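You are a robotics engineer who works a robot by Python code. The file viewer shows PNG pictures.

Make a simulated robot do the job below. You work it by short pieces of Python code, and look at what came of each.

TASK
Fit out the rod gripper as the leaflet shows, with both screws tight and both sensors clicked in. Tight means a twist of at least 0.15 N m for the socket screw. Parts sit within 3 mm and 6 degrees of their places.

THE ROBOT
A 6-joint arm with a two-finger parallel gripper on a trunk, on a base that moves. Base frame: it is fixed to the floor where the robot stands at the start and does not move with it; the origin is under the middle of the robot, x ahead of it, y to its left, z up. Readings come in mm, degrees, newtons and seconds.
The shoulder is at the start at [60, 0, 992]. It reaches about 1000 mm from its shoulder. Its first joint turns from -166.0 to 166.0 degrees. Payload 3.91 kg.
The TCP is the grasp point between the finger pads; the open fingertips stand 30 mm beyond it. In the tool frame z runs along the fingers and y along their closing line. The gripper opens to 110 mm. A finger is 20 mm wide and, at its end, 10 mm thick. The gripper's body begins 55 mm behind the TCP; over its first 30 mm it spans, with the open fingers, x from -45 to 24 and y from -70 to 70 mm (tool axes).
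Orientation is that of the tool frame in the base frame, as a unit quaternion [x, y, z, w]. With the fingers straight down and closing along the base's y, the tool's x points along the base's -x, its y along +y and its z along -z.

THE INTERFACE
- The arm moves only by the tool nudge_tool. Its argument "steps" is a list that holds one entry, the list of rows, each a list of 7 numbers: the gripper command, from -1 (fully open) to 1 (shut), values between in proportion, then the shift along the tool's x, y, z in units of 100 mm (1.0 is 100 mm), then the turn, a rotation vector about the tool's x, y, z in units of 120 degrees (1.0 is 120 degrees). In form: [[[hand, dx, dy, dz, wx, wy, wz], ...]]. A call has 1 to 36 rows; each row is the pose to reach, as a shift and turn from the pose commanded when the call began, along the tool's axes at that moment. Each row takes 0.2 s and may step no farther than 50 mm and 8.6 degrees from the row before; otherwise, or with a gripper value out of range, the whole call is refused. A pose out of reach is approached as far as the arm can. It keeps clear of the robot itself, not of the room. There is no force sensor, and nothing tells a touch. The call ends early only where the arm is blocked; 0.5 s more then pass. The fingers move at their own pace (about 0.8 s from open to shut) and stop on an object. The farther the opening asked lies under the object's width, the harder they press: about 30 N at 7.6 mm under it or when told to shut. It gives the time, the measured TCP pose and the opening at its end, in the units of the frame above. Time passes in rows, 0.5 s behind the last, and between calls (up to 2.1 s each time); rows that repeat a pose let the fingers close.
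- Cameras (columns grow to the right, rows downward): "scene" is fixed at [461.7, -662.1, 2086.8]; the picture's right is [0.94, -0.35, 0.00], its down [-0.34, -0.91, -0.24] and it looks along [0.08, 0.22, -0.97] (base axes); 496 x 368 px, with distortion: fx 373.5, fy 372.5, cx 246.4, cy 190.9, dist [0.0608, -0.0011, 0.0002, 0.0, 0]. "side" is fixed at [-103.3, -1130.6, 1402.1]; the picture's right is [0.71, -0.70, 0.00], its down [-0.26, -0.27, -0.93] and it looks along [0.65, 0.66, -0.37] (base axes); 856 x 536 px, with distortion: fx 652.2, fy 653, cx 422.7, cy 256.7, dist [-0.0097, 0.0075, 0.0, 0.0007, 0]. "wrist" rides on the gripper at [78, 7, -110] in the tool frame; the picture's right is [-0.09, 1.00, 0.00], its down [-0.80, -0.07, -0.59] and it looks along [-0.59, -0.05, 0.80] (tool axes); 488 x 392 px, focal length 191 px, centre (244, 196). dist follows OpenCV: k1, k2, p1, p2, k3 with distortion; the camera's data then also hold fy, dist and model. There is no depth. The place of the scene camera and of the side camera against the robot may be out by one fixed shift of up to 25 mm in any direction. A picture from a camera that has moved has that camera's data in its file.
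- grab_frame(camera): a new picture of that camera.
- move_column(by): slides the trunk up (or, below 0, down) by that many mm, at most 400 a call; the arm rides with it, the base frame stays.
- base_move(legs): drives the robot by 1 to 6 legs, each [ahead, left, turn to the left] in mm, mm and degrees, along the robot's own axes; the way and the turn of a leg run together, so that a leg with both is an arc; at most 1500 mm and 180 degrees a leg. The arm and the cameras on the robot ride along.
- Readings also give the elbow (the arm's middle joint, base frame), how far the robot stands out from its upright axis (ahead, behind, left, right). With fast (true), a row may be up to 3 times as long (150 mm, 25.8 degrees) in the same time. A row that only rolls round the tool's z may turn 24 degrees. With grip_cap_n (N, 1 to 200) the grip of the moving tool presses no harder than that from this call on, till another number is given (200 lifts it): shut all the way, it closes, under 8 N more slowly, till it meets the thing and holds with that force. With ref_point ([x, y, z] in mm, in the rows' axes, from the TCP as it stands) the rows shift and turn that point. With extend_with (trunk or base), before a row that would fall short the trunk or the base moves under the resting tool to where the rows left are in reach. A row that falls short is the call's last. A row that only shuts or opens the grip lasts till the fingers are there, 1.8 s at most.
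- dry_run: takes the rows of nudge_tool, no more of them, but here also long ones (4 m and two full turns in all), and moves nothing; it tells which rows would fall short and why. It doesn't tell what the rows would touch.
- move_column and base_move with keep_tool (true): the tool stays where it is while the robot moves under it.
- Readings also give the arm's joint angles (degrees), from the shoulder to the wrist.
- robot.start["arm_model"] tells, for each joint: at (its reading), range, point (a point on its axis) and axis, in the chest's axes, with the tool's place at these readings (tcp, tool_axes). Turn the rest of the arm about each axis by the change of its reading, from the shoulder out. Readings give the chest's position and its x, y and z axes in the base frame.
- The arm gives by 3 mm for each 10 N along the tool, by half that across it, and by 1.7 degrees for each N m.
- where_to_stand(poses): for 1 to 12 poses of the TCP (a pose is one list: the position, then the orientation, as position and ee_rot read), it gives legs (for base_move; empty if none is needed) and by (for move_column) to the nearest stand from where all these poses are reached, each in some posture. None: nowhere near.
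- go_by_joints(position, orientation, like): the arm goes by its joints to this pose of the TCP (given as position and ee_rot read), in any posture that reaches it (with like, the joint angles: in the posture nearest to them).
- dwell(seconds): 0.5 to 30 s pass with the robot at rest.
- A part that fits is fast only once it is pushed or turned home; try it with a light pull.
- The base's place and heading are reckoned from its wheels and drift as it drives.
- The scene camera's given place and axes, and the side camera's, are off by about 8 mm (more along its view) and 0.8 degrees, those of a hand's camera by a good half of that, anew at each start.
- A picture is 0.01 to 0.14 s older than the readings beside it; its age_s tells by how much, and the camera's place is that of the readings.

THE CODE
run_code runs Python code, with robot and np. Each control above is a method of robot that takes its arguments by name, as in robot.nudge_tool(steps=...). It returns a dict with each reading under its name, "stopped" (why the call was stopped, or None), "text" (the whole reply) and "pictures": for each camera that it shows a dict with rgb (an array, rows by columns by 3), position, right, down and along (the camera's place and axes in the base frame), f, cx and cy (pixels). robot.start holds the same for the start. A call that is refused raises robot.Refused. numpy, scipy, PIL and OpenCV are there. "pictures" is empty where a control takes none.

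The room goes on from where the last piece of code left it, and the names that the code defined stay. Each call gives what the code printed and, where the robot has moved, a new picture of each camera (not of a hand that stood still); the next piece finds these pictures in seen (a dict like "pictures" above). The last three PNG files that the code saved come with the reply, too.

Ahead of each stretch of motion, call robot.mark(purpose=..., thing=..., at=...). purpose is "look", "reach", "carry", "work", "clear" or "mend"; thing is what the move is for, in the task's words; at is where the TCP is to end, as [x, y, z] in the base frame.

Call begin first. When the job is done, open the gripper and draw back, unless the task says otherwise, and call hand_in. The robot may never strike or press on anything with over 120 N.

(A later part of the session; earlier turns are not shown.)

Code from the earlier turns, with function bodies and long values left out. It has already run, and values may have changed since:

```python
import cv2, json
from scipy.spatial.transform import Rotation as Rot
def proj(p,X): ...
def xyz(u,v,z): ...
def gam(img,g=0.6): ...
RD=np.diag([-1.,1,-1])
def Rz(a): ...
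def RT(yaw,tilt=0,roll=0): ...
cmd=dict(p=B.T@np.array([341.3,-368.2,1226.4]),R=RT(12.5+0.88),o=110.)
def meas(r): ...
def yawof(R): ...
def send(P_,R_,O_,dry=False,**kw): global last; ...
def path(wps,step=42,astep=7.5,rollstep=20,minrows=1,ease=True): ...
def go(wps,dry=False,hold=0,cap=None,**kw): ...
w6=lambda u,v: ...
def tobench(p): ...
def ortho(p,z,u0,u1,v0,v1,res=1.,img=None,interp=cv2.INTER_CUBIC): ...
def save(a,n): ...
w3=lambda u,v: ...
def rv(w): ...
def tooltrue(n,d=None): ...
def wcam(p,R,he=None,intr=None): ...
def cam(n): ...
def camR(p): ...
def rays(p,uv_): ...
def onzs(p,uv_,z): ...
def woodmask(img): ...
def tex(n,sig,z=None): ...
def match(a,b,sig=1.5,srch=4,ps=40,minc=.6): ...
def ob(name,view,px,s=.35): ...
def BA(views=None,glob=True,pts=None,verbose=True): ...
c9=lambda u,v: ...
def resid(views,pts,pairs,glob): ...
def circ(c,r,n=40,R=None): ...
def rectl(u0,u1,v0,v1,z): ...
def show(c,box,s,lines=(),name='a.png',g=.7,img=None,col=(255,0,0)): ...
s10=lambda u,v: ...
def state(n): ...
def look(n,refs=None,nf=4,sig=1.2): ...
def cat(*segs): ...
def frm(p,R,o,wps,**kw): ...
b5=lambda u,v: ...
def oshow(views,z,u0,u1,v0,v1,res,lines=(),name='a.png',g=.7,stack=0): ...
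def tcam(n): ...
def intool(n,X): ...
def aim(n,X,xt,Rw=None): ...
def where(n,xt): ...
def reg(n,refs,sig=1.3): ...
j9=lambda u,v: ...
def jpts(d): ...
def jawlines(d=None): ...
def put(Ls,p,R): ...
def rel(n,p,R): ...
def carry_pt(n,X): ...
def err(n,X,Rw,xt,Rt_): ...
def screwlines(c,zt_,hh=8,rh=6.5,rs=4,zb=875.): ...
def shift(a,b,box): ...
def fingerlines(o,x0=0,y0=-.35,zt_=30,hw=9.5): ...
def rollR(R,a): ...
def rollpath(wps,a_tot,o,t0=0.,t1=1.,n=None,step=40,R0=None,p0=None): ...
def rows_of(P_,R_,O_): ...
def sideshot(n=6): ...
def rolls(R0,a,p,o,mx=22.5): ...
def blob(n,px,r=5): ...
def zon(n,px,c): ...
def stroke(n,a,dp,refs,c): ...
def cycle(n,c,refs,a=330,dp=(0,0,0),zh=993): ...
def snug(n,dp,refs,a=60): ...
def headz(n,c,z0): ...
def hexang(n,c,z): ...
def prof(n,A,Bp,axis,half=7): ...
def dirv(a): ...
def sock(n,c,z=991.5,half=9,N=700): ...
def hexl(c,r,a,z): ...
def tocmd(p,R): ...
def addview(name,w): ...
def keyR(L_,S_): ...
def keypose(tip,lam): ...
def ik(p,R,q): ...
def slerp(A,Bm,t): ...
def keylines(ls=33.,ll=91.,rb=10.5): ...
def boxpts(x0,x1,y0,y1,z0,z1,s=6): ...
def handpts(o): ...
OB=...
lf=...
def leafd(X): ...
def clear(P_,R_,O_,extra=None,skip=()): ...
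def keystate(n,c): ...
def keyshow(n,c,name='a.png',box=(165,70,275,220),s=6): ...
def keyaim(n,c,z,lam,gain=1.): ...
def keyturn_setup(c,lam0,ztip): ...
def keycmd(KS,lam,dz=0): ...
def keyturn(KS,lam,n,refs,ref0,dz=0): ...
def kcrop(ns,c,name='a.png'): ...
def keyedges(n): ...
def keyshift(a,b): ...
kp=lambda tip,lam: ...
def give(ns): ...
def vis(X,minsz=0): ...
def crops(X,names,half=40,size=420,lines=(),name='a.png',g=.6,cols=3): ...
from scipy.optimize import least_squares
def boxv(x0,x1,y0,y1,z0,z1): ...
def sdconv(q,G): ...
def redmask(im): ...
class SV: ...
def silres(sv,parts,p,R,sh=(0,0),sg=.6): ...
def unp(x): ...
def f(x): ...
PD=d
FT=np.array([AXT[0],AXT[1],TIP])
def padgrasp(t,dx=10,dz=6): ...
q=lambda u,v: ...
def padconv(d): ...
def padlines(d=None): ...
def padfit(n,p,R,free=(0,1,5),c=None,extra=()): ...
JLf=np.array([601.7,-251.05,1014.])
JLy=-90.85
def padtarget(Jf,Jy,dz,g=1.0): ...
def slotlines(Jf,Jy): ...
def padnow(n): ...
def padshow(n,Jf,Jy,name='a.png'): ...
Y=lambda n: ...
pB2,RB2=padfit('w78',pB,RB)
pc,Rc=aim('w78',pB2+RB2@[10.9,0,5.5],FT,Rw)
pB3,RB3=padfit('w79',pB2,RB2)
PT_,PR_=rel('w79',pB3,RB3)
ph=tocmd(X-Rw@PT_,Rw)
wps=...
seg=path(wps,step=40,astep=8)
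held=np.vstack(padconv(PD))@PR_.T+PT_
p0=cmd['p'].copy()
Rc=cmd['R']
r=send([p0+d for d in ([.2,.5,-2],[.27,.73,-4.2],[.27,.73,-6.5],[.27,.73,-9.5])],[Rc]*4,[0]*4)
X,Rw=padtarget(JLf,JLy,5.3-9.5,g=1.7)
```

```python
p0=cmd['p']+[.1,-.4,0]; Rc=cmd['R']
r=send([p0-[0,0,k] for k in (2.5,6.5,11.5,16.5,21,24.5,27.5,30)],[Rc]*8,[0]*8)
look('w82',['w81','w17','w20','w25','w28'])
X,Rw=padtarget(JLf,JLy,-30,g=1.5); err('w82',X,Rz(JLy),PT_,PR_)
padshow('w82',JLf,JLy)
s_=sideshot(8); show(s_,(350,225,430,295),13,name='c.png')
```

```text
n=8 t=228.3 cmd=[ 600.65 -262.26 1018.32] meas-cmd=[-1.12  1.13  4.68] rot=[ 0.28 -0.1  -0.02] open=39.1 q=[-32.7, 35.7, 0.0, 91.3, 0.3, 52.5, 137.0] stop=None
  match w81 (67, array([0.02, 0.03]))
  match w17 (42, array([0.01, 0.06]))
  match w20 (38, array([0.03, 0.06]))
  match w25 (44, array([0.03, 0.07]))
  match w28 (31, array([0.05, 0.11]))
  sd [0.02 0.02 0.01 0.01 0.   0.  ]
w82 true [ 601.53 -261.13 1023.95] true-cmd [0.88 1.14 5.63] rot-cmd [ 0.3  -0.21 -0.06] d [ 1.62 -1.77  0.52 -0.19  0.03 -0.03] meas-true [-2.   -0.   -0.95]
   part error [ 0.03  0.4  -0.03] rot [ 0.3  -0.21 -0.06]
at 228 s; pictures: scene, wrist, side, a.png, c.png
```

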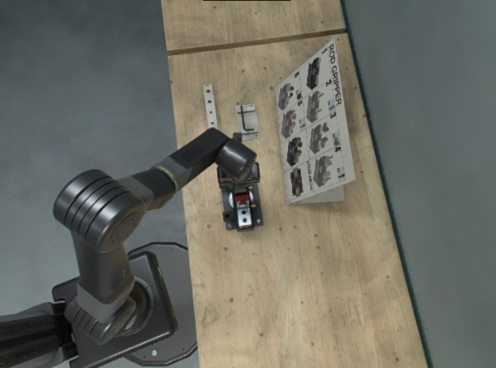

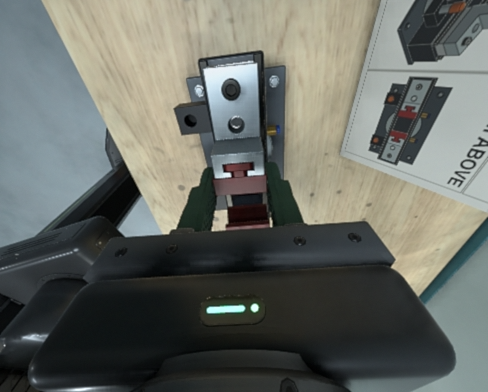

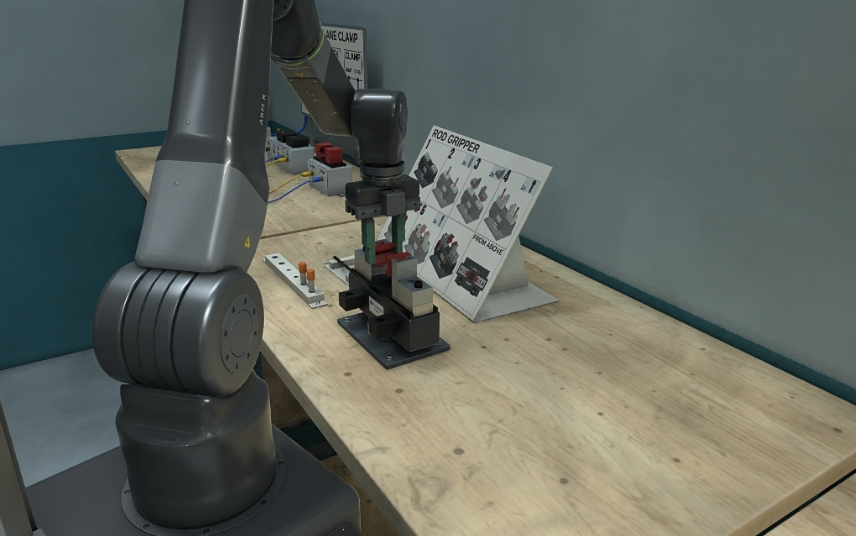

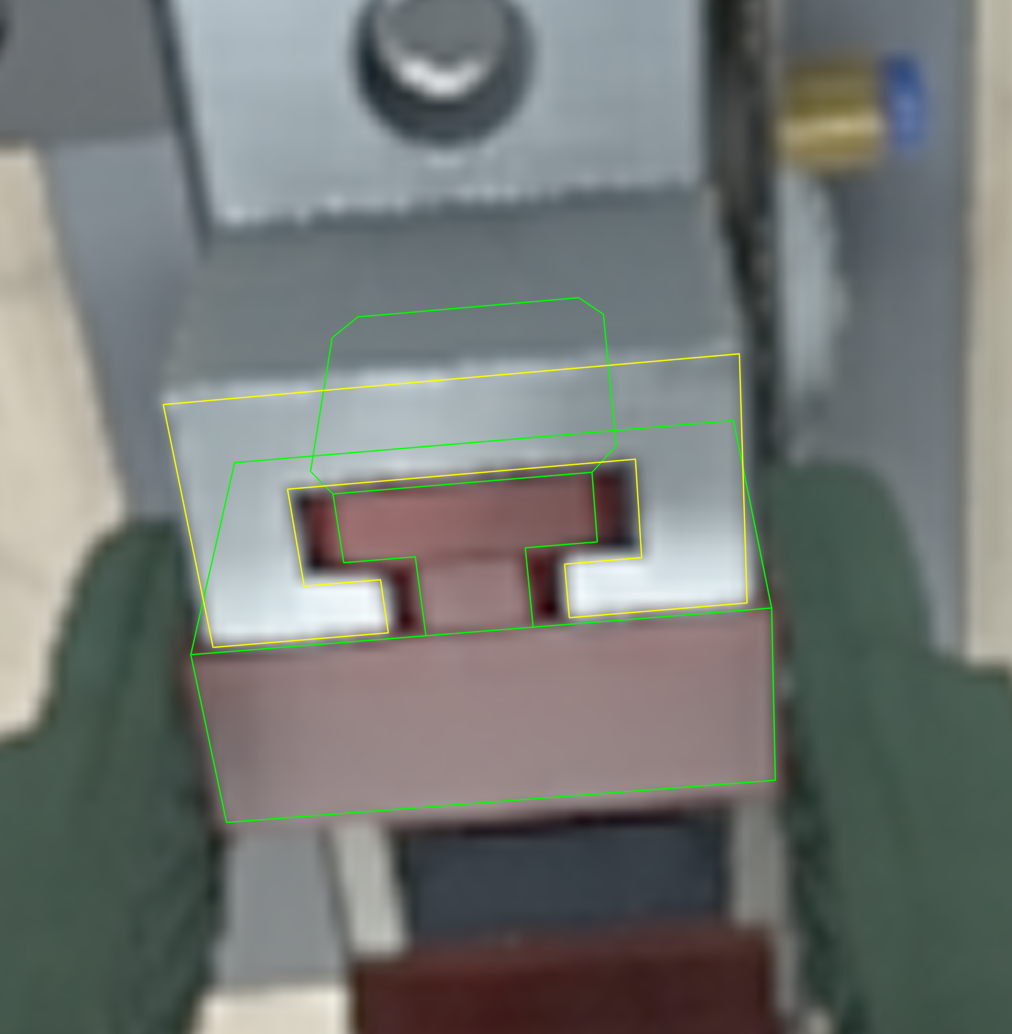

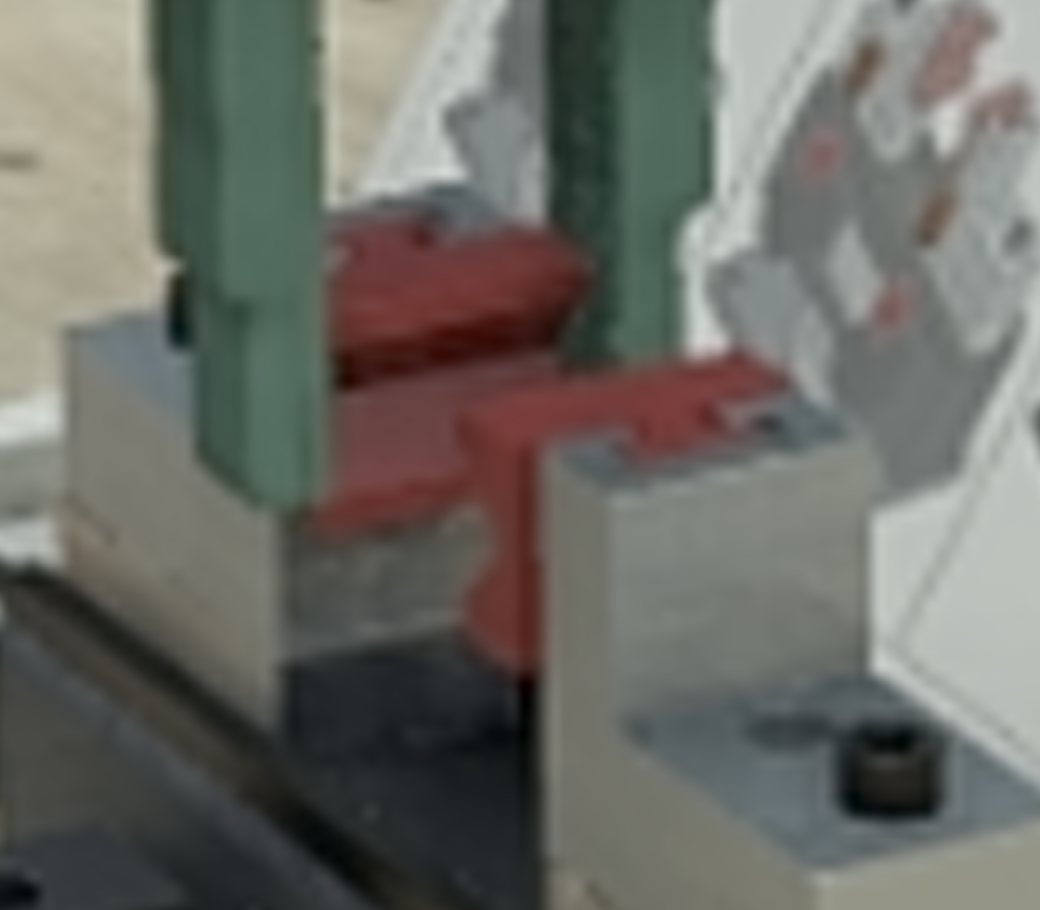

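```python
S1p=np.array([541.5,-45.2,900.]); S2p=np.array([541.7,-85,900.])
BL=np.array([552.6,-229.6,927.]); BR=np.array([552.7,-339.3,927.])
for X_ in (S1p,S2p,BL,BR): print(sorted(vis(X_),key=lambda x:-x[2])[:16])
crops(S1p,[s_,'w2','w3','w26','w39','w67','w68','w50','w49'],half=35,name='a.png',g=.8)
crops(S2p,[s_,'w2','w3','w26','w39','w67','w68','w50','w49'],half=35,name='b.png',g=.8)
im=np.rot90(show('w67',(0,0,180,230),6,name=None,g=.8),-1); save(im,'c.png')
```

```text
[('w51', array([454., 148.]), np.float64(2.84)), ('w67', array([451., 145.]), np.float64(2.83)), ('w50', array([414., 129.]), np.float64(2.31)), ('w68', array([379., 109.]), np.float64(1.64)), ('w3', array([ 85., 198.]), np.float64(1.28)), ('w4', array([ 87., 198.]), np.float64(1.28)), ('w10', array([ 41., 204.]), np.float64(1.27)), ('w11', array([ 40., 204.]), np.float64(1.25)), ('w26', array([191., 181.]), np.float64(1.2)), ('w27', array([193., 182.]), np.float64(1.19)), ('w40', array([146., 188.]), np.float64(1.19)), ('w39', array([147., 187.]), np.float64(1.18)), ('w8', array([435.,  62.]), np.float64(1.14)), ('w9', array([435.,  62.]), np.float64(1.14)), ('w37a', array([95., 21.]), np.float64(1.14)), ('w37b', array([95., 21.]), np.float64(1.14))]
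[('w68', array([406.,  21.]), np.float64(2.06)), ('w3', array([ 36., 201.]), np.float64(1.27)), ('w4', array([ 39., 202.]), np.float64(1.26)), ('w26', array([144., 184.]), np.float64(1.19)), ('w27', array([147., 186.]), np.float64(1.18)), ('w39', array([102., 191.]), np.float64(1.17)), ('w40', array([100., 192.]), np.float64(1.17)), ('w8', array([388.,  67.]), np.float64(1.13)), ('w9', array([388.,  67.]), np.float64(1.13)), ('w7', array([381.,  66.]), np.float64(1.07)), ('w49', array([362., 132.]), np.float64(1.07)), ('w6', array([376.,  64.]), np.float64(1.02)), ('w37a', array([131.,  69.]), np.float64(1.01)), ('w37b', array([131.,  68.]), np.float64(1.01)), ('w33', array([133.,  71.]), np.float64(1.0)), ('w34', array([133.,  71.]), np.float64(1.0))]
[('w58', array([90., 13.]), np.float64(1.57)), ('w59', array([96., 12.]), np.float64(1.54)), ('w57', array([97., 13.]), np.float64(1.53)), ('w56', array([105.,  12.]), np.float64(1.49)), ('w55', array([111.,  13.]), np.float64(1.45)), ('w54', array([125.,  17.]), np.float64(1.37)), ('w23', array([162.,  10.]), np.float64(1.34)), ('w53', array([121.,  22.]), np.float64(1.33)), ('w52', array([114.,  21.]), np.float64(1.31)), ('w14', array([376.,  87.]), np.float64(1.23)), ('w8', array([227., 101.]), np.float64(1.19)), ('w9', array([227., 101.]), np.float64(1.19)), ('w13', array([369.,  86.]), np.float64(1.16)), ('w7', array([227.,  99.]), np.float64(1.13)), ('w12', array([365.,  82.]), np.float64(1.11)), ('w43', array([92., 79.]), np.float64(1.1))]
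[('w65', array([106.,  12.]), np.float64(1.48)), ('w66', array([112.,  13.]), np.float64(1.44)), ('w64', array([116.,  14.]), np.float64(1.42)), ('w63', array([124.,  16.]), np.float64(1.38)), ('w62', array([137.,  24.]), np.float64(1.29)), ('w60', array([127.,  25.]), np.float64(1.25)), ('w61', array([137.,  27.]), np.float64(1.25)), ('w14', array([242., 101.]), np.float64(1.19)), ('w8', array([100., 113.]), np.float64(1.16)), ('w9', array([100., 113.]), np.float64(1.16)), ('w13', array([242.,  98.]), np.float64(1.13)), ('w7', array([107., 110.]), np.float64(1.1)), ('w12', array([245.,  94.]), np.float64(1.07)), ('w6', array([115., 106.]), np.float64(1.05)), ('w5', array([117., 104.]), np.float64(0.99)), ('w76', array([287., 108.]), np.float64(0.99))]
at 228 s; pictures: a.png, b.png, c.png
```

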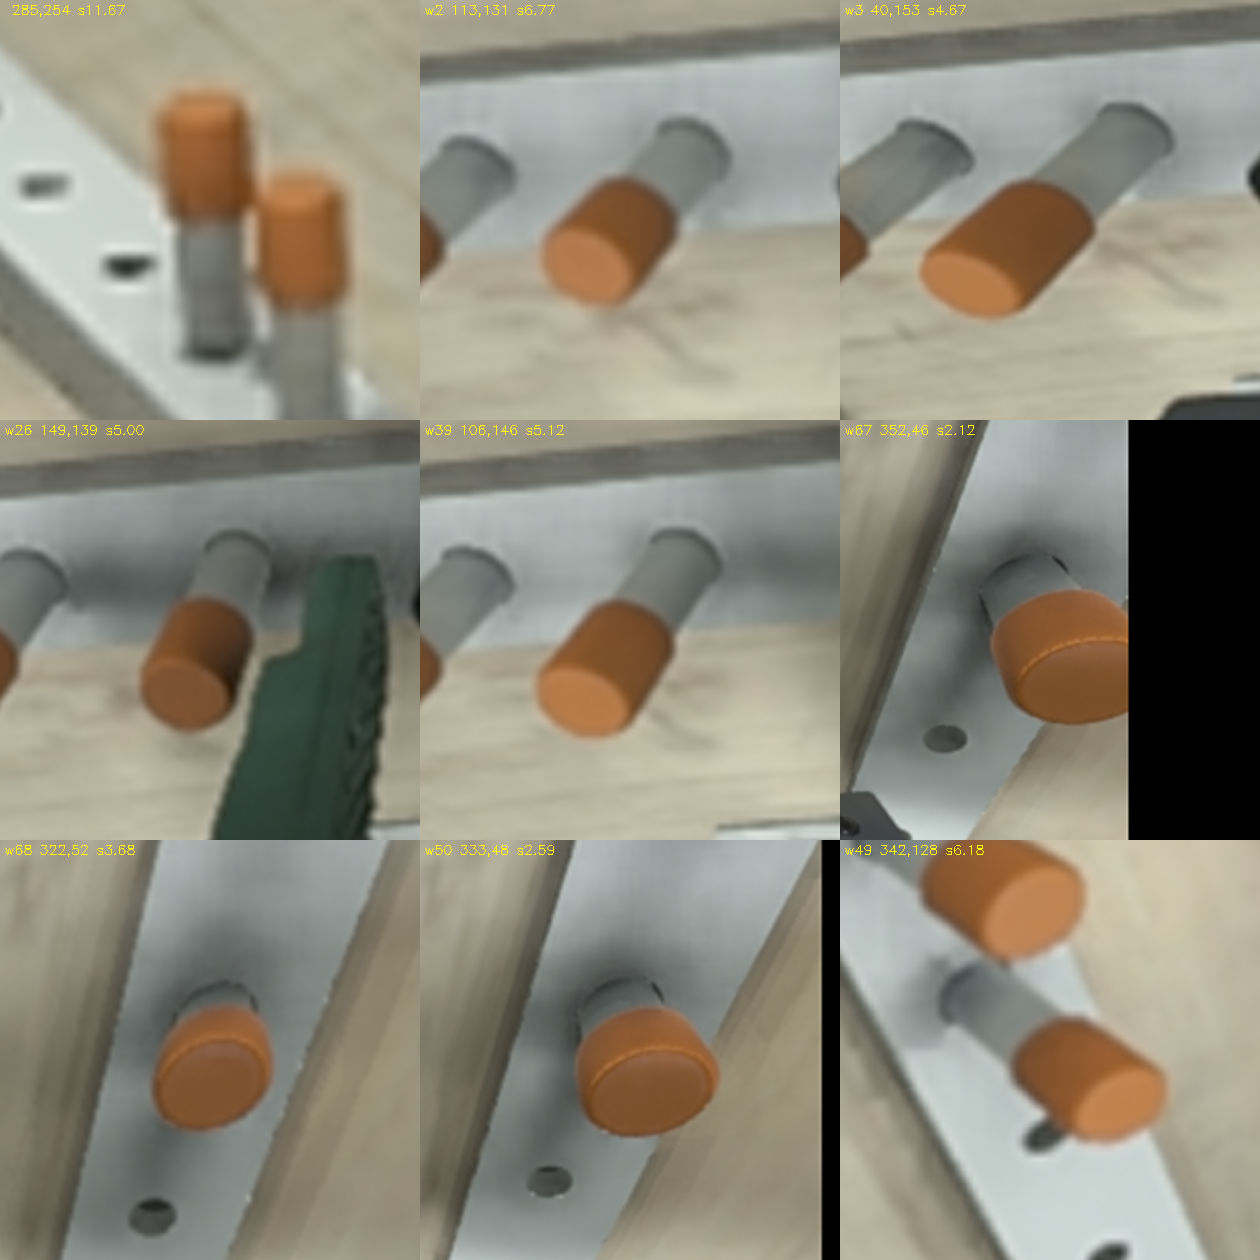

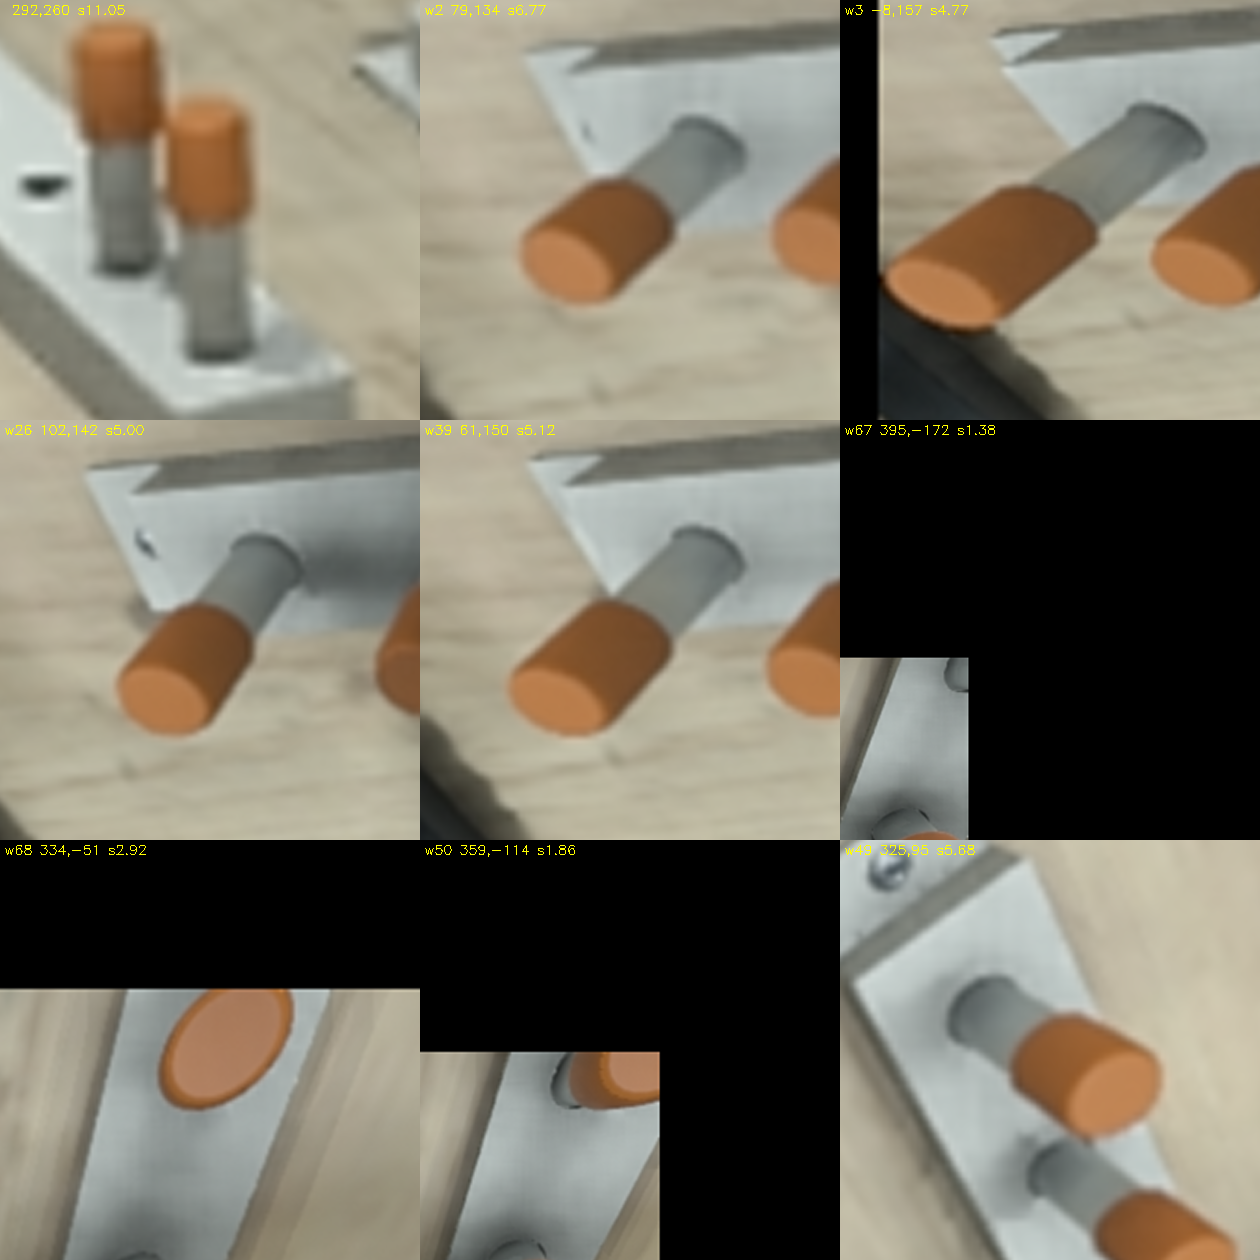

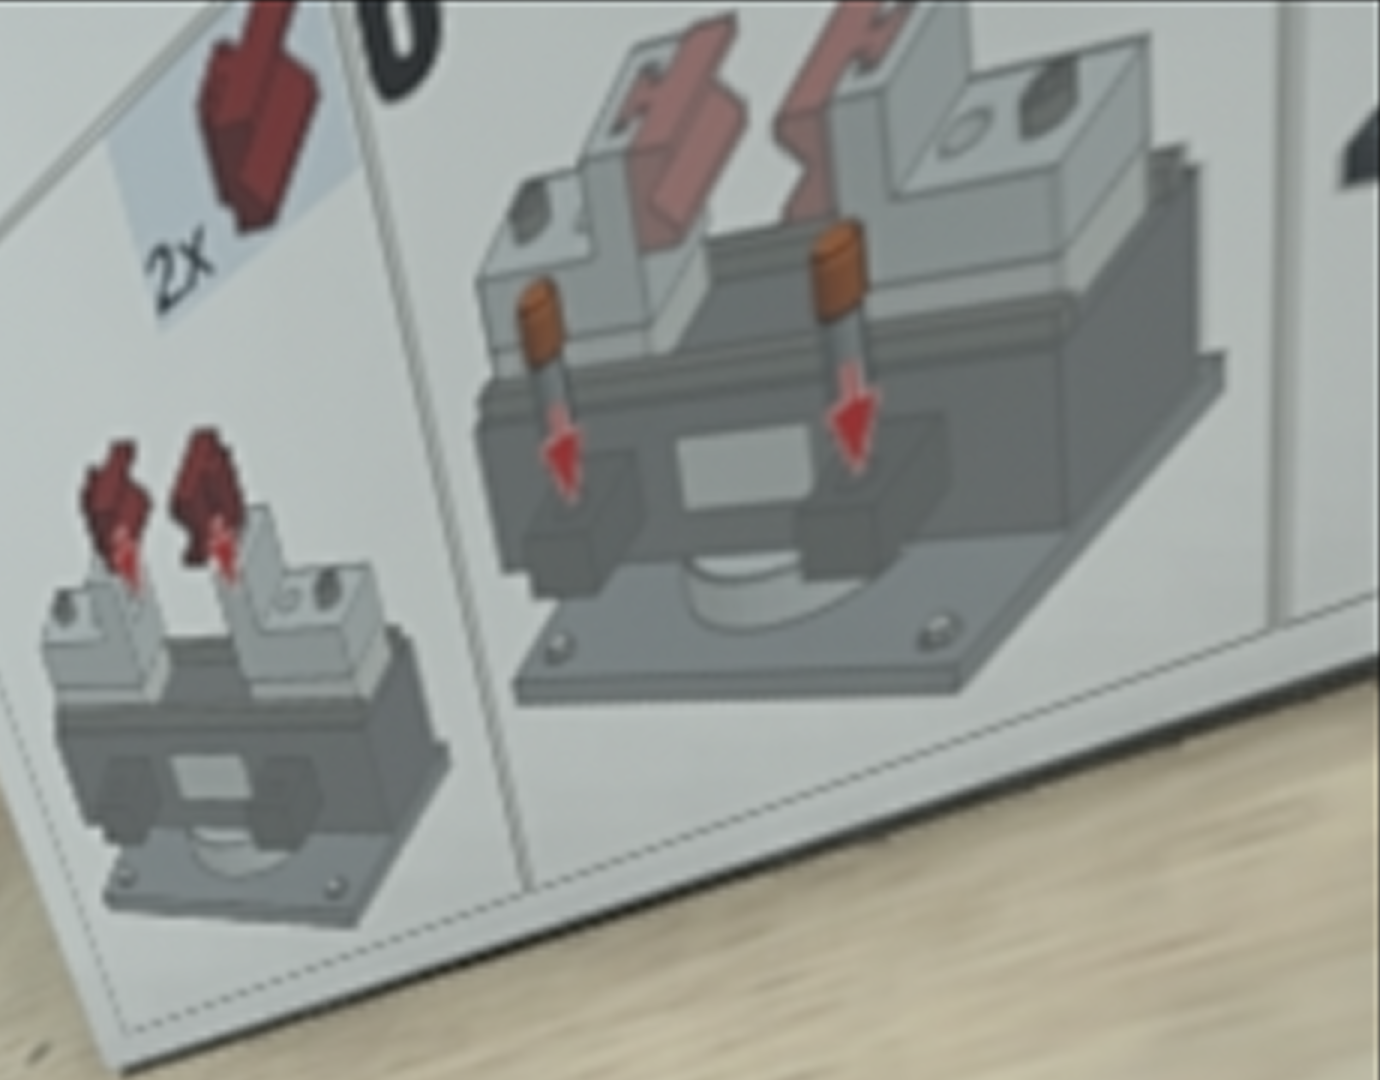

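```python
print(lf)
Lf=np.array(lf,float)
# order corners
bot=Lf[Lf[:,2]<900]; top=Lf[Lf[:,2]>900]; bR,bL=bot[np.argsort(bot[:,1])]; tR,tL=top[np.argsort(top[:,1])]
def leafrect(n,a0,a1,b0,b1,W=700,g=.7):
    c=cam(n) if isinstance(n,str) else n
    Hh=int(W*(b1-b0)*np.linalg.norm(tL-bL)/((a1-a0)*np.linalg.norm(bR-bL)))
    A,Bb=np.meshgrid(np.linspace(a0,a1,W),np.linspace(b1,b0,Hh))
    X_=bL+A[...,None]*(bR-bL)+Bb[...,None]*(tL-bL); q=proj(c,X_.reshape(-1,3)).reshape(Hh,W,2).astype(np.float32)
    return cv2.remap(gam(c['rgb'],g).astype(np.float32),q[...,0],q[...,1],cv2.INTER_CUBIC)
P7=bL+.62*(bR-bL)+.2*(tL-bL); vs=sorted(vis(P7),key=lambda x:-x[2]); print(vs[:14])
save(np.vstack([np.hstack([leafrect(n,.48,.77,0.02,.44,W=430) for n,_,_ in vs[i:i+3]]) for i in (0,3)]),'a.png')
oshow(['w8','w13','w58','w82'],927,534,584,-248,-212,.12,name='b.png',g=.55,stack=1,lines=[circ(BL,6.5)])
oshow(['w8','w13','w65','w76'],927,534,584,-358,-322,.12,name='c.png',g=.55,stack=1,lines=[circ(BR,6.5)])
```

```text
[array([ 919.27,   88.92, 1123.01]), array([ 897.03, -325.61, 1121.07]), array([ 748.65, -315.9 ,  860.71]), array([771.68,  97.27, 860.94])]
[('w20', array([456.,  56.]), np.float64(1.21)), ('w19', array([449.,  58.]), np.float64(1.17)), ('w18', array([437.,  58.]), np.float64(1.11)), ('w17', array([429.,  60.]), np.float64(1.07)), ('w54', array([117., 291.]), np.float64(0.94)), ('w52', array([108., 287.]), np.float64(0.93)), ('w53', array([115., 290.]), np.float64(0.93)), ('w49', array([137., 221.]), np.float64(0.85)), ('w55', array([139., 279.]), np.float64(0.85)), ('w56', array([150., 272.]), np.float64(0.81)), ('w57', array([160., 266.]), np.float64(0.77)), ('w59', array([165., 261.]), np.float64(0.75)), ('w58', array([170., 257.]), np.float64(0.73)), ('w3', array([ 99.,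 336.]), np.float64(0.66))]
at 228 s; pictures: a.png, b.png, c.png
```

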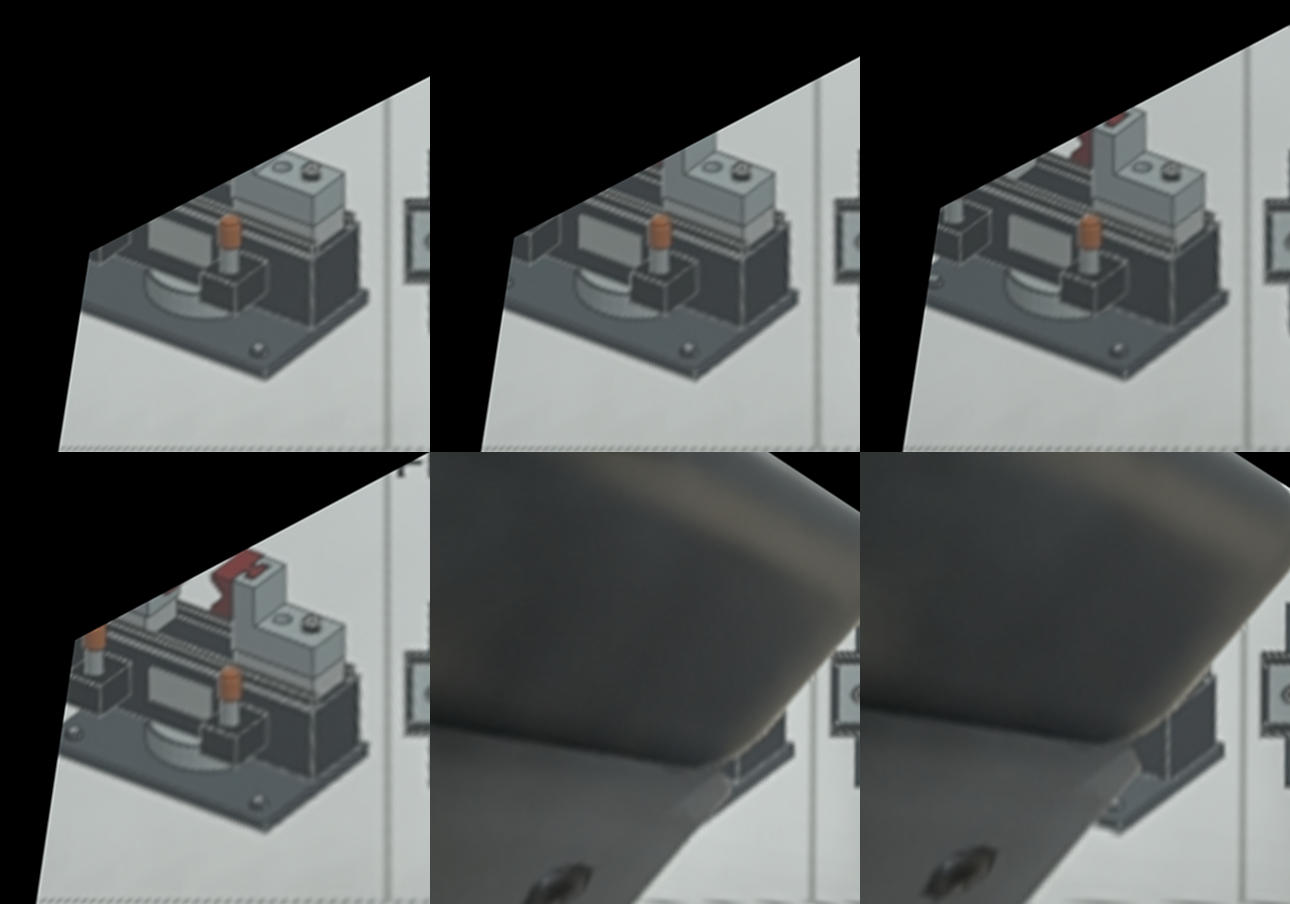

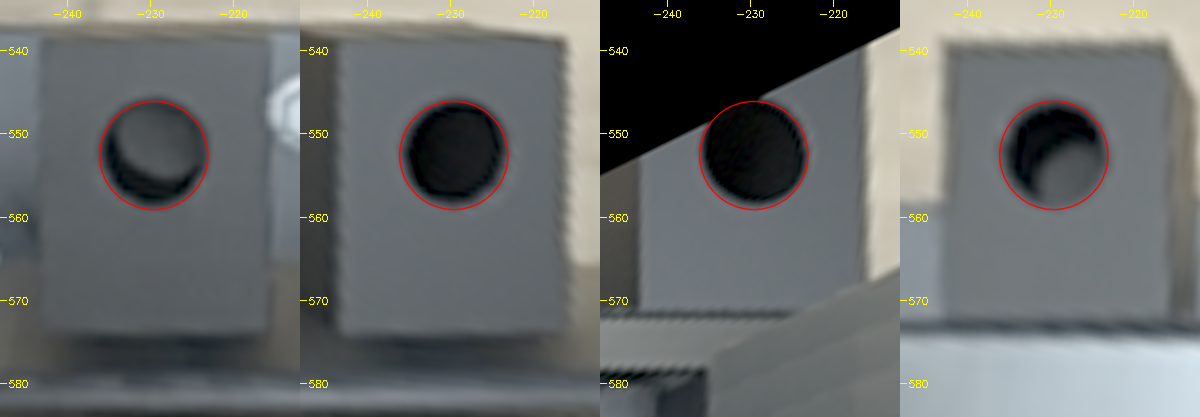

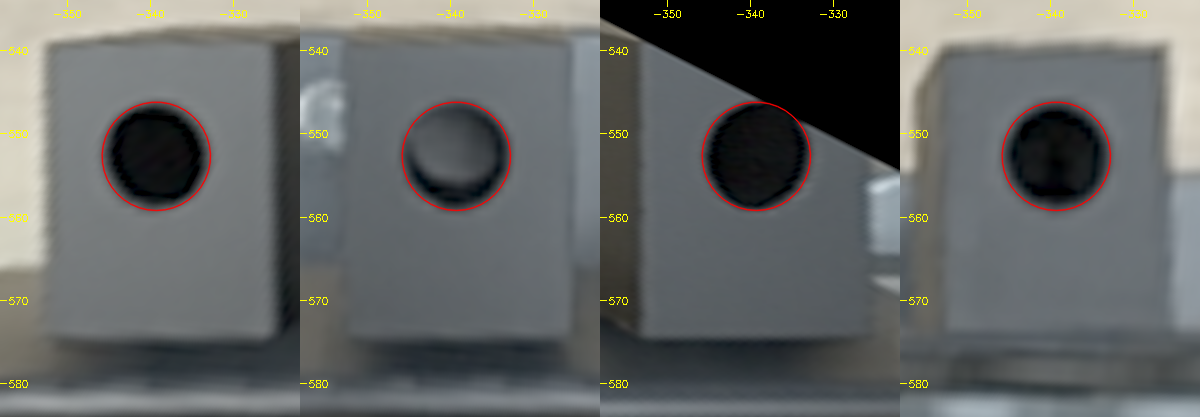

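```python
from scipy.ndimage import map_coordinates, gaussian_filter1d
def samp(c,X,ch=None):
    q=proj(c,X); im=c['rgb']@[.299,.587,.114] if ch is None else ch
    return map_coordinates(im,[q[:,1],q[:,0]],order=3,mode='nearest'),q
def rimpts(n,C,r0=6.2,con=18):
    c=cam(n); out=[]; rr=np.arange(r0-2.4,r0+2.8,.1)
    for a in np.arange(0,360,10):
        X=C+rr[:,None]*dirv(a); y,q=samp(c,X)
        if q.min()<1 or q[:,0].max()>486: continue
        hi=y[-8:].mean(); lo=y[:28].min()
        if hi-lo<con or y[-8:].std()>4: continue
        k=np.where(y<(hi+lo)/2)[0].max(); t=((hi+lo)/2-y[k])/(y[k+1]-y[k]); out.append(q[k]+t*(q[k+1]-q[k]))
    return np.array(out)
def holefit(C,ns):
    obs={n:rimpts(n,C) for n in ns}; obs={n:o for n,o in obs.items() if len(o)>12}
    def f(x): return np.concatenate([np.linalg.norm(onzs(cam(n),o,x[2])[:,:2]-x[:2],axis=1)-x[3] for n,o in obs.items()])
    s=least_squares(f,np.r_[C,6.2],loss='soft_l1',f_scale=.2); x=s.x; print('hole',x,np.std(s.fun))
    for n,o in obs.items():
        P_=onzs(cam(n),o,x[2])[:,:2]; t=least_squares(lambda y:np.linalg.norm(P_-y[:2],axis=1)-y[2],np.r_[x[:2],x[3]],loss='soft_l1',f_scale=.2).x; print('   ',n,len(o),np.round(t-np.r_[x[:2],0],2))
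    return x
hl=holefit(BL,['w5','w6','w7','w8','w12','w13','w14','w53','w52','w43','w80','w82','w17','w20'])
hr=holefit(BR,['w5','w6','w7','w8','w12','w13','w14','w62','w60','w71','w76','w77','w23','w25'])
# floor depth
for d_ in (16,20,24):
    pass
crops(hl[:3],['w8','w5','w82'],half=12,lines=[circ(hl[:3],6.2)]+[(circ(hl[:3]-[0,0,d_],6.2),c_) for d_,c_ in ((14,(0,255,0)),(18,(255,255,0)),(22,(0,255,255)))],name='a.png',g=.55)
crops(hl[:3],['w8','w5','w82'],half=12,name='b.png',g=.55)
class OV(SV):
    def __init__(s,n,X,half=20):
        s.c=cam(n) if isinstance(n,str) else n; c=s.c; pc=(np.asarray(X)-c['position'])@camR(c).T; q=proj(c,X)[0]; h=int(half*c['f']/pc[2]*1.3); H,W=c['rgb'].shape[:2]
        x0,x1,y0,y1=max(0,int(q[0])-h),min(W,int(q[0])+h),max(0,int(q[1])-h),min(H,int(q[1])+h)
        im=c['rgb'][y0:y1,x0:x1].astype(float); gx,gy=np.meshgrid(np.arange(x0,x1),np.arange(y0,y1)); s.G=np.c_[gx.ravel(),gy.ravel()].astype(float)
        r,g,b=im[...,0],im[...,1],im[...,2]; m=((r-b)/(r+b+8)>.36); nl,lab=cv2.connectedComponents(m.astype(np.uint8)); k=lab[min(int(q[1])-y0,lab.shape[0]-1),min(int(q[0])-x0,lab.shape[1]-1)]
        red=(lab==k)&m; oth=cv2.dilate((m&~red).astype(np.uint8),np.ones((5,5),np.uint8))>0
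        core=cv2.erode(red.astype(np.uint8),np.ones((3,3),np.uint8)).astype(float); far=1-cv2.dilate(m.astype(np.uint8),np.ones((5,5),np.uint8)).astype(float)
        bl=lambda w,sg:cv2.GaussianBlur(g*w,(0,0),sg)/(cv2.GaussianBlur(w,(0,0),sg)+1e-12)
        fg=bl(core,1.2); bg=bl(far,1.5); al=np.clip((bg-g)/(bg-fg+1e-6),0,1); band=(core==0)&(far==0)
        s.al=np.where(core>0,1,np.where(far>0,0,al)).ravel(); s.w=(np.where(band,np.clip((bg-fg)/50,0,1)*(bg-fg>15),1)*(~oth)).ravel()
def capparts(r,h,b=.8): return [np.vstack([circ((0,0,0),r-b,24)[:-1],circ((0,0,-b),r,24)[:-1],circ((0,0,-h),r,24)[:-1]])]
def capfit(X,ns):
    svs=[OV(n,X-[0,0,9]) for n in ns]
    s=least_squares(lambda x:np.concatenate([silres(sv,capparts(x[3],x[4]),x[:3],np.eye(3)) for sv in svs]),np.r_[X,7.8,18],loss='soft_l1',f_scale=.5); print('cap',s.x,s.cost); return s.x
c1=capfit(np.array([541.5,-45.2,917.5]),['w2','w3','w26','w39','w50','w68','w8','w10'])
c2_=capfit(np.array([541.7,-85,917.5]),['w2','w3','w26','w39','w49','w8','w68','w37a'])
def senlines(r=7.7,h=18,L=58,rb=5.85): return [circ((0,0,0),r-.8),circ((0,0,-h),r),circ((0,0,-L),rb)]
crops(c2_[:3]-[0,0,20],['w26','w49',s_],half=35,lines=[(l,(0,255,0)) for l in put(senlines(c2_[3],c2_[4],42.5),c2_[:3],np.eye(3))],name='c.png',g=.8)
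```

```text
hole [ 552.22 -229.45  926.81    6.28] 0.26381313487195873
    w5 36 [-0.11 -0.05  6.4 ]
    w6 36 [-0.04  0.01  6.4 ]
    w7 36 [-0.08 -0.06  6.35]
    w8 36 [-0.11 -0.04  6.43]
    w12 36 [-0.    0.12  6.24]
    w13 36 [0.01 0.09 6.24]
    w14 36 [-0.02  0.11  6.27]
    w53 20 [-0.19 -0.34  6.19]
    w52 16 [-0.26 -0.38  6.08]
    w43 28 [-0.28 -0.44  5.9 ]
    w80 36 [0.26 0.11 6.28]
    w82 36 [0.25 0.07 6.28]
    w17 36 [-0.02 -0.13  6.07]
    w20 36 [-0.   -0.12  6.09]
hole [ 552.68 -339.27  927.02    6.25] 0.16765436760580818
    w5 36 [-0.03 -0.04  6.15]
    w6 36 [ 0.01 -0.02  6.19]
    w7 36 [-0.02 -0.06  6.19]
    w8 36 [-0.04 -0.07  6.24]
    w12 36 [-0.15 -0.05  6.43]
    w13 36 [-0.16 -0.05  6.4 ]
    w14 36 [-0.14 -0.04  6.41]
    w62 36 [-0.03 -0.03  6.29]
    w60 36 [-0.07  0.14  6.27]
    w71 36 [0.11 0.   6.27]
    w76 36 [0.03 0.03 6.26]
    w77 36 [0.12 0.02 6.26]
    w23 36 [0.12 0.07 6.11]
    w25 36 [0.1  0.03 6.13]
cap [541.52 -45.06 919.     7.25  17.81] 15.695340961670126
cap [541.71 -84.95 919.36   7.25  18.18] 190.14195366938048
at 228 s; pictures: a.png, b.png, c.png
```

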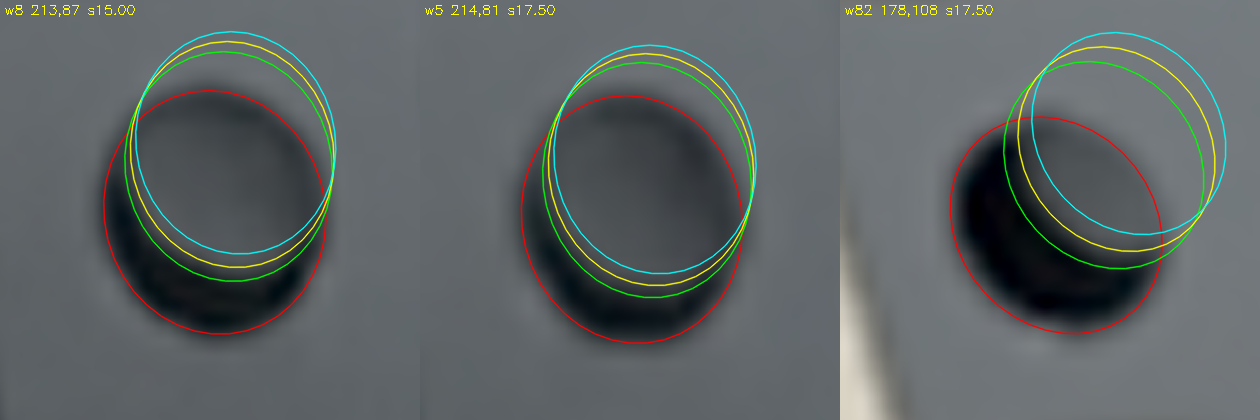

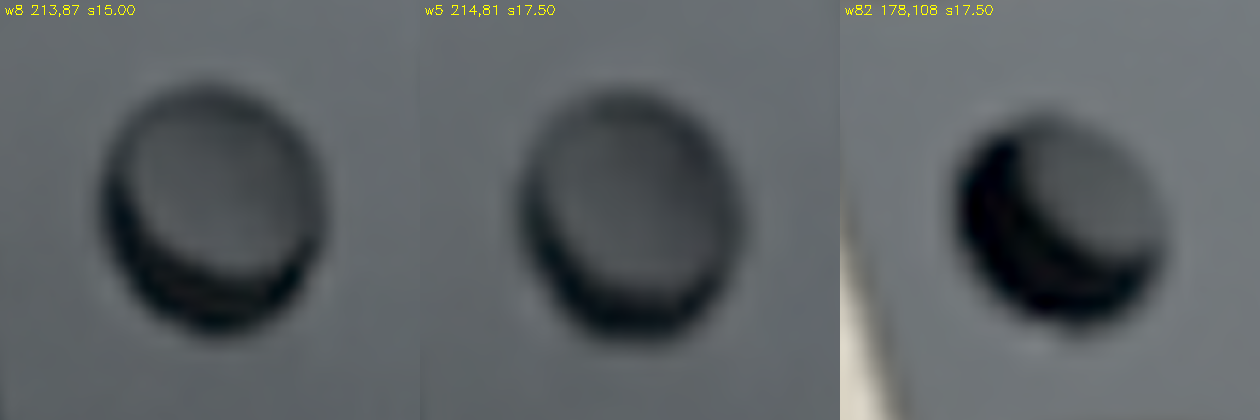

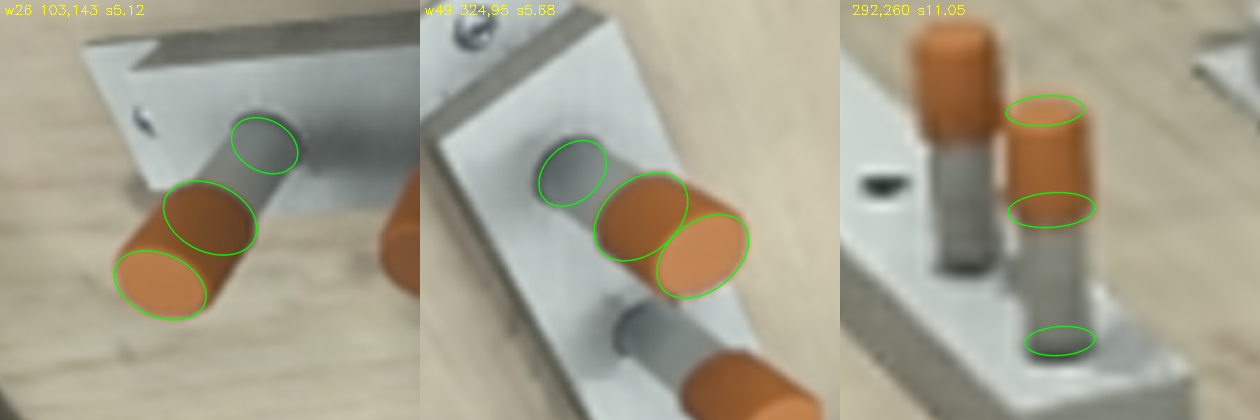

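```python
OB['padL']=(582,622,-268,-251,984,1013)
OB['body']=(573,631,-391,-177,857,953)
SEN1=np.array([541.52,-45.06,919.1]); SEN2=np.array([541.71,-84.95,919.1]); HBL=np.array([552.2,-229.45,926.9]); HBR=np.array([552.6,-339.3,927.])
p0=cmd['p'].copy(); Rc=cmd['R']; pl=p0+[0,0,3.5]; p1=pl+[-2,0,48]
seg1=([pl,pl,pl+[0,0,12],pl+[0,0,33],p1],[Rc]*5,[0,56,56,56,56])
R0_=RT(0); cS=tocmd(SEN2-[0,0,16]-R0_@FT,R0_)
seg2=frm(p1,Rc,56,[(np.array([572,-205,1072.]),RT(-62),42),(np.array([549,-130,1030.]),RT(-24),30),(cS+[0,-3,45],RT(-3),27),(cS+[0,0,24],R0_,27),(cS,R0_,27)],step=40,astep=8)
print([(np.round(p).tolist(),c) for p,c in zip(seg2[0],clear(*seg2,skip=[('tips','s2'),('fing','s2')]))])
r=send(*cat(seg1,seg2),dry=True)
assert 'every row is in reach' in r['text']
robot.mark(purpose='clear',thing='second pad',at=xyz(*p1).tolist())
r=send(*seg1)
look('w83',['w82','w80','w17','w23','w28'])
show('w83',(180,50,300,230),6,[(l,(255,255,0)) for l in slotlines(JLf,JLy)]+[(l,(0,255,0)) for l in put(padlines(),JLf+Rz(JLy)@[1.3,0,-30],Rz(JLy))[:3]],name='a.png',g=.6)
```

```text
[([594.0, -253.0, 1071.0], (24.2, 'tips', 'upL')), ([586.0, -237.0, 1072.0], (25.1, 'tips', 'upL')), ([578.0, -221.0, 1072.0], (25.5, 'tips', 'upL')), ([572.0, -204.0, 1072.0], (31.9, 'tips', 'upL')), ([566.0, -188.0, 1069.0], (41.6, 'tips', 'upL')), ([561.0, -172.0, 1061.0], (46.8, 'tips', 'jawL')), ([556.0, -156.0, 1050.0], (44.1, 'tips', 'jawL')), ([551.0, -139.0, 1037.0], (44.3, 'tips', 'jawL')), ([547.0, -122.0, 1024.0], (49.9, 'tips', 'jawL')), ([543.0, -103.0, 1007.0], (57.9, 'tips', 'body')), ([541.0, -88.0, 984.0], (34.7, 'tips', 's1')), ([541.0, -85.0, 952.0], (7.6, 'tips', 's1')), ([541.0, -85.0, 936.0], (7.4, 'tips', 's1'))]
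18 every row is in reach
n=5 t=230.1 cmd=[ 598.65 -262.26 1069.82] meas-cmd=[0.9  0.12 0.78] rot=[-0.06  0.03 -0.02] open=56.4 q=[-32.8, 31.4, 0.0, 88.8, 0.0, 59.6, 137.3] stop=None
  match w82 (61, array([0.02, 0.05]))
  match w80 (78, array([0.02, 0.05]))
  match w17 (42, array([0.02, 0.06]))
  match w23 (58, array([0.03, 0.07]))
  match w28 (31, array([0.05, 0.07]))
  sd [0.02 0.03 0.01 0.01 0.   0.  ]
w83 true [ 600.76 -261.43 1070.39] true-cmd [2.11 0.84 0.57] rot-cmd [-0.05 -0.19 -0.06] d [ 1.56 -0.22 -0.72 -0.1   0.07 -0.07] meas-true [-1.21 -0.72  0.21]
at 230 s; pictures: scene, wrist, side, a.png
```

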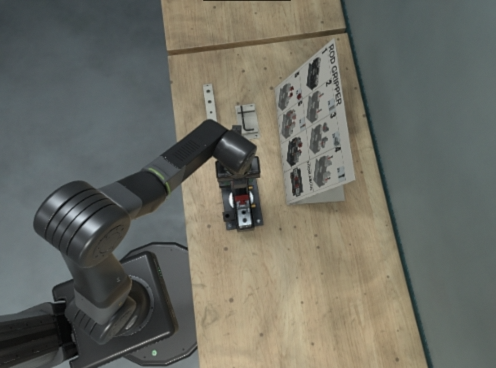

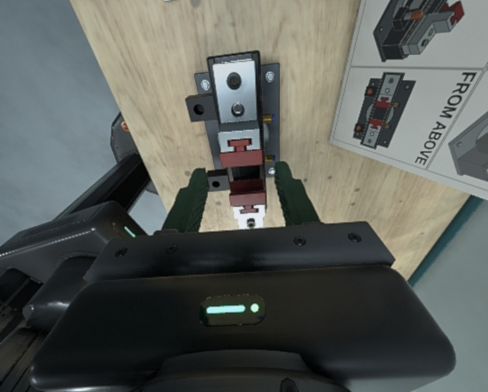

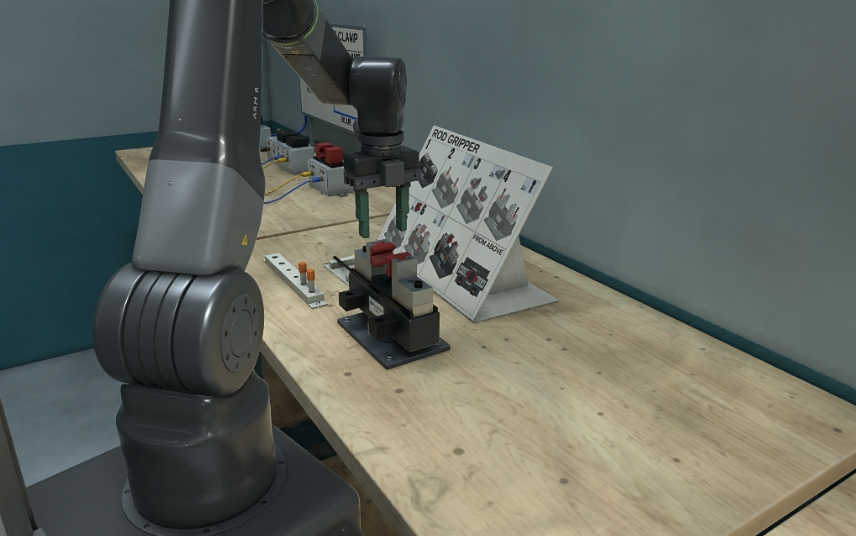

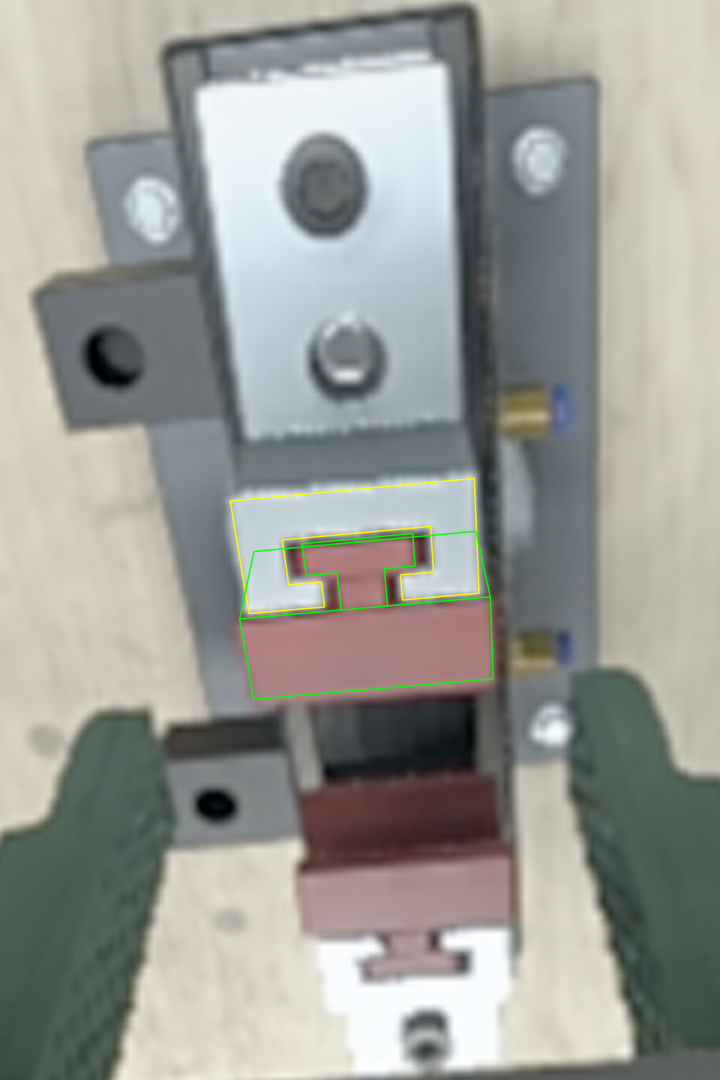

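```python
P_,R_,O_=seg2
seg2b=(P_[:-2]+[cS+[0,0,27],cS+[0,0,10],cS],R_[:-2]+[R0_]*3,O_[:-2]+[27]*3)
robot.mark(purpose='reach',thing='first sensor',at=xyz(*cS).tolist())
r=send(*seg2b)
look('w84',['w26','w39','w2','w3','w8'])
def capfit1(n,X,free=(0,1),r=7.25,h=18):
    sv=OV(n,X-[0,0,7])
    def ap(x): y=np.zeros(3); y[list(free)]=x; return X+y
    s=least_squares(lambda x:silres(sv,capparts(r,h),ap(x),np.eye(3)),np.zeros(len(free)),loss='soft_l1',f_scale=.5); print('  capfit',s.x,round(s.cost,1)); return ap(s.x)
Xc=capfit1('w84',SEN2); print('cap top in tool',intool('w84',Xc),'want',FT-[0,0,16])
show('w84',(200,130,284,214),11,[(l,(0,255,0)) for l in put(senlines(7.25,18,44),Xc,np.eye(3))],name='a.png',g=.7)
```

```text
n=14 t=233.4 cmd=[540.71 -84.55 935.6 ] meas-cmd=[1.48 1.23 0.5 ] rot=[-0.25  0.2  -0.02] open=27.1 q=[-49.5, 52.8, 0.0, 75.8, 0.0, 51.5, 62.9] stop=None
  match w26 (37, array([0.07, 0.11]))
  match w39 (26, array([0.13, 0.12]))
  match w2 (37, array([0.07, 0.16]))
  match w3 (15, array([0.09, 0.13]))
  match w8 (7, array([0.08, 0.28]))
  sd [0.05 0.05 0.05 0.02 0.03 0.01]
w84 true [541.4  -84.68 936.83] true-cmd [ 0.69 -0.13  1.23] rot-cmd [-0.2   0.11  0.04] d [ 0.53 -0.07  0.83 -0.14 -0.05  0.04] meas-true [ 0.79  1.36 -0.73]
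  capfit [-0.28  0.12] 1.3
cap top in tool [-0.07 -0.09 17.73] want [-1.6  -0.35 17.2 ]
at 233 s; pictures: scene, wrist, side, a.png
```

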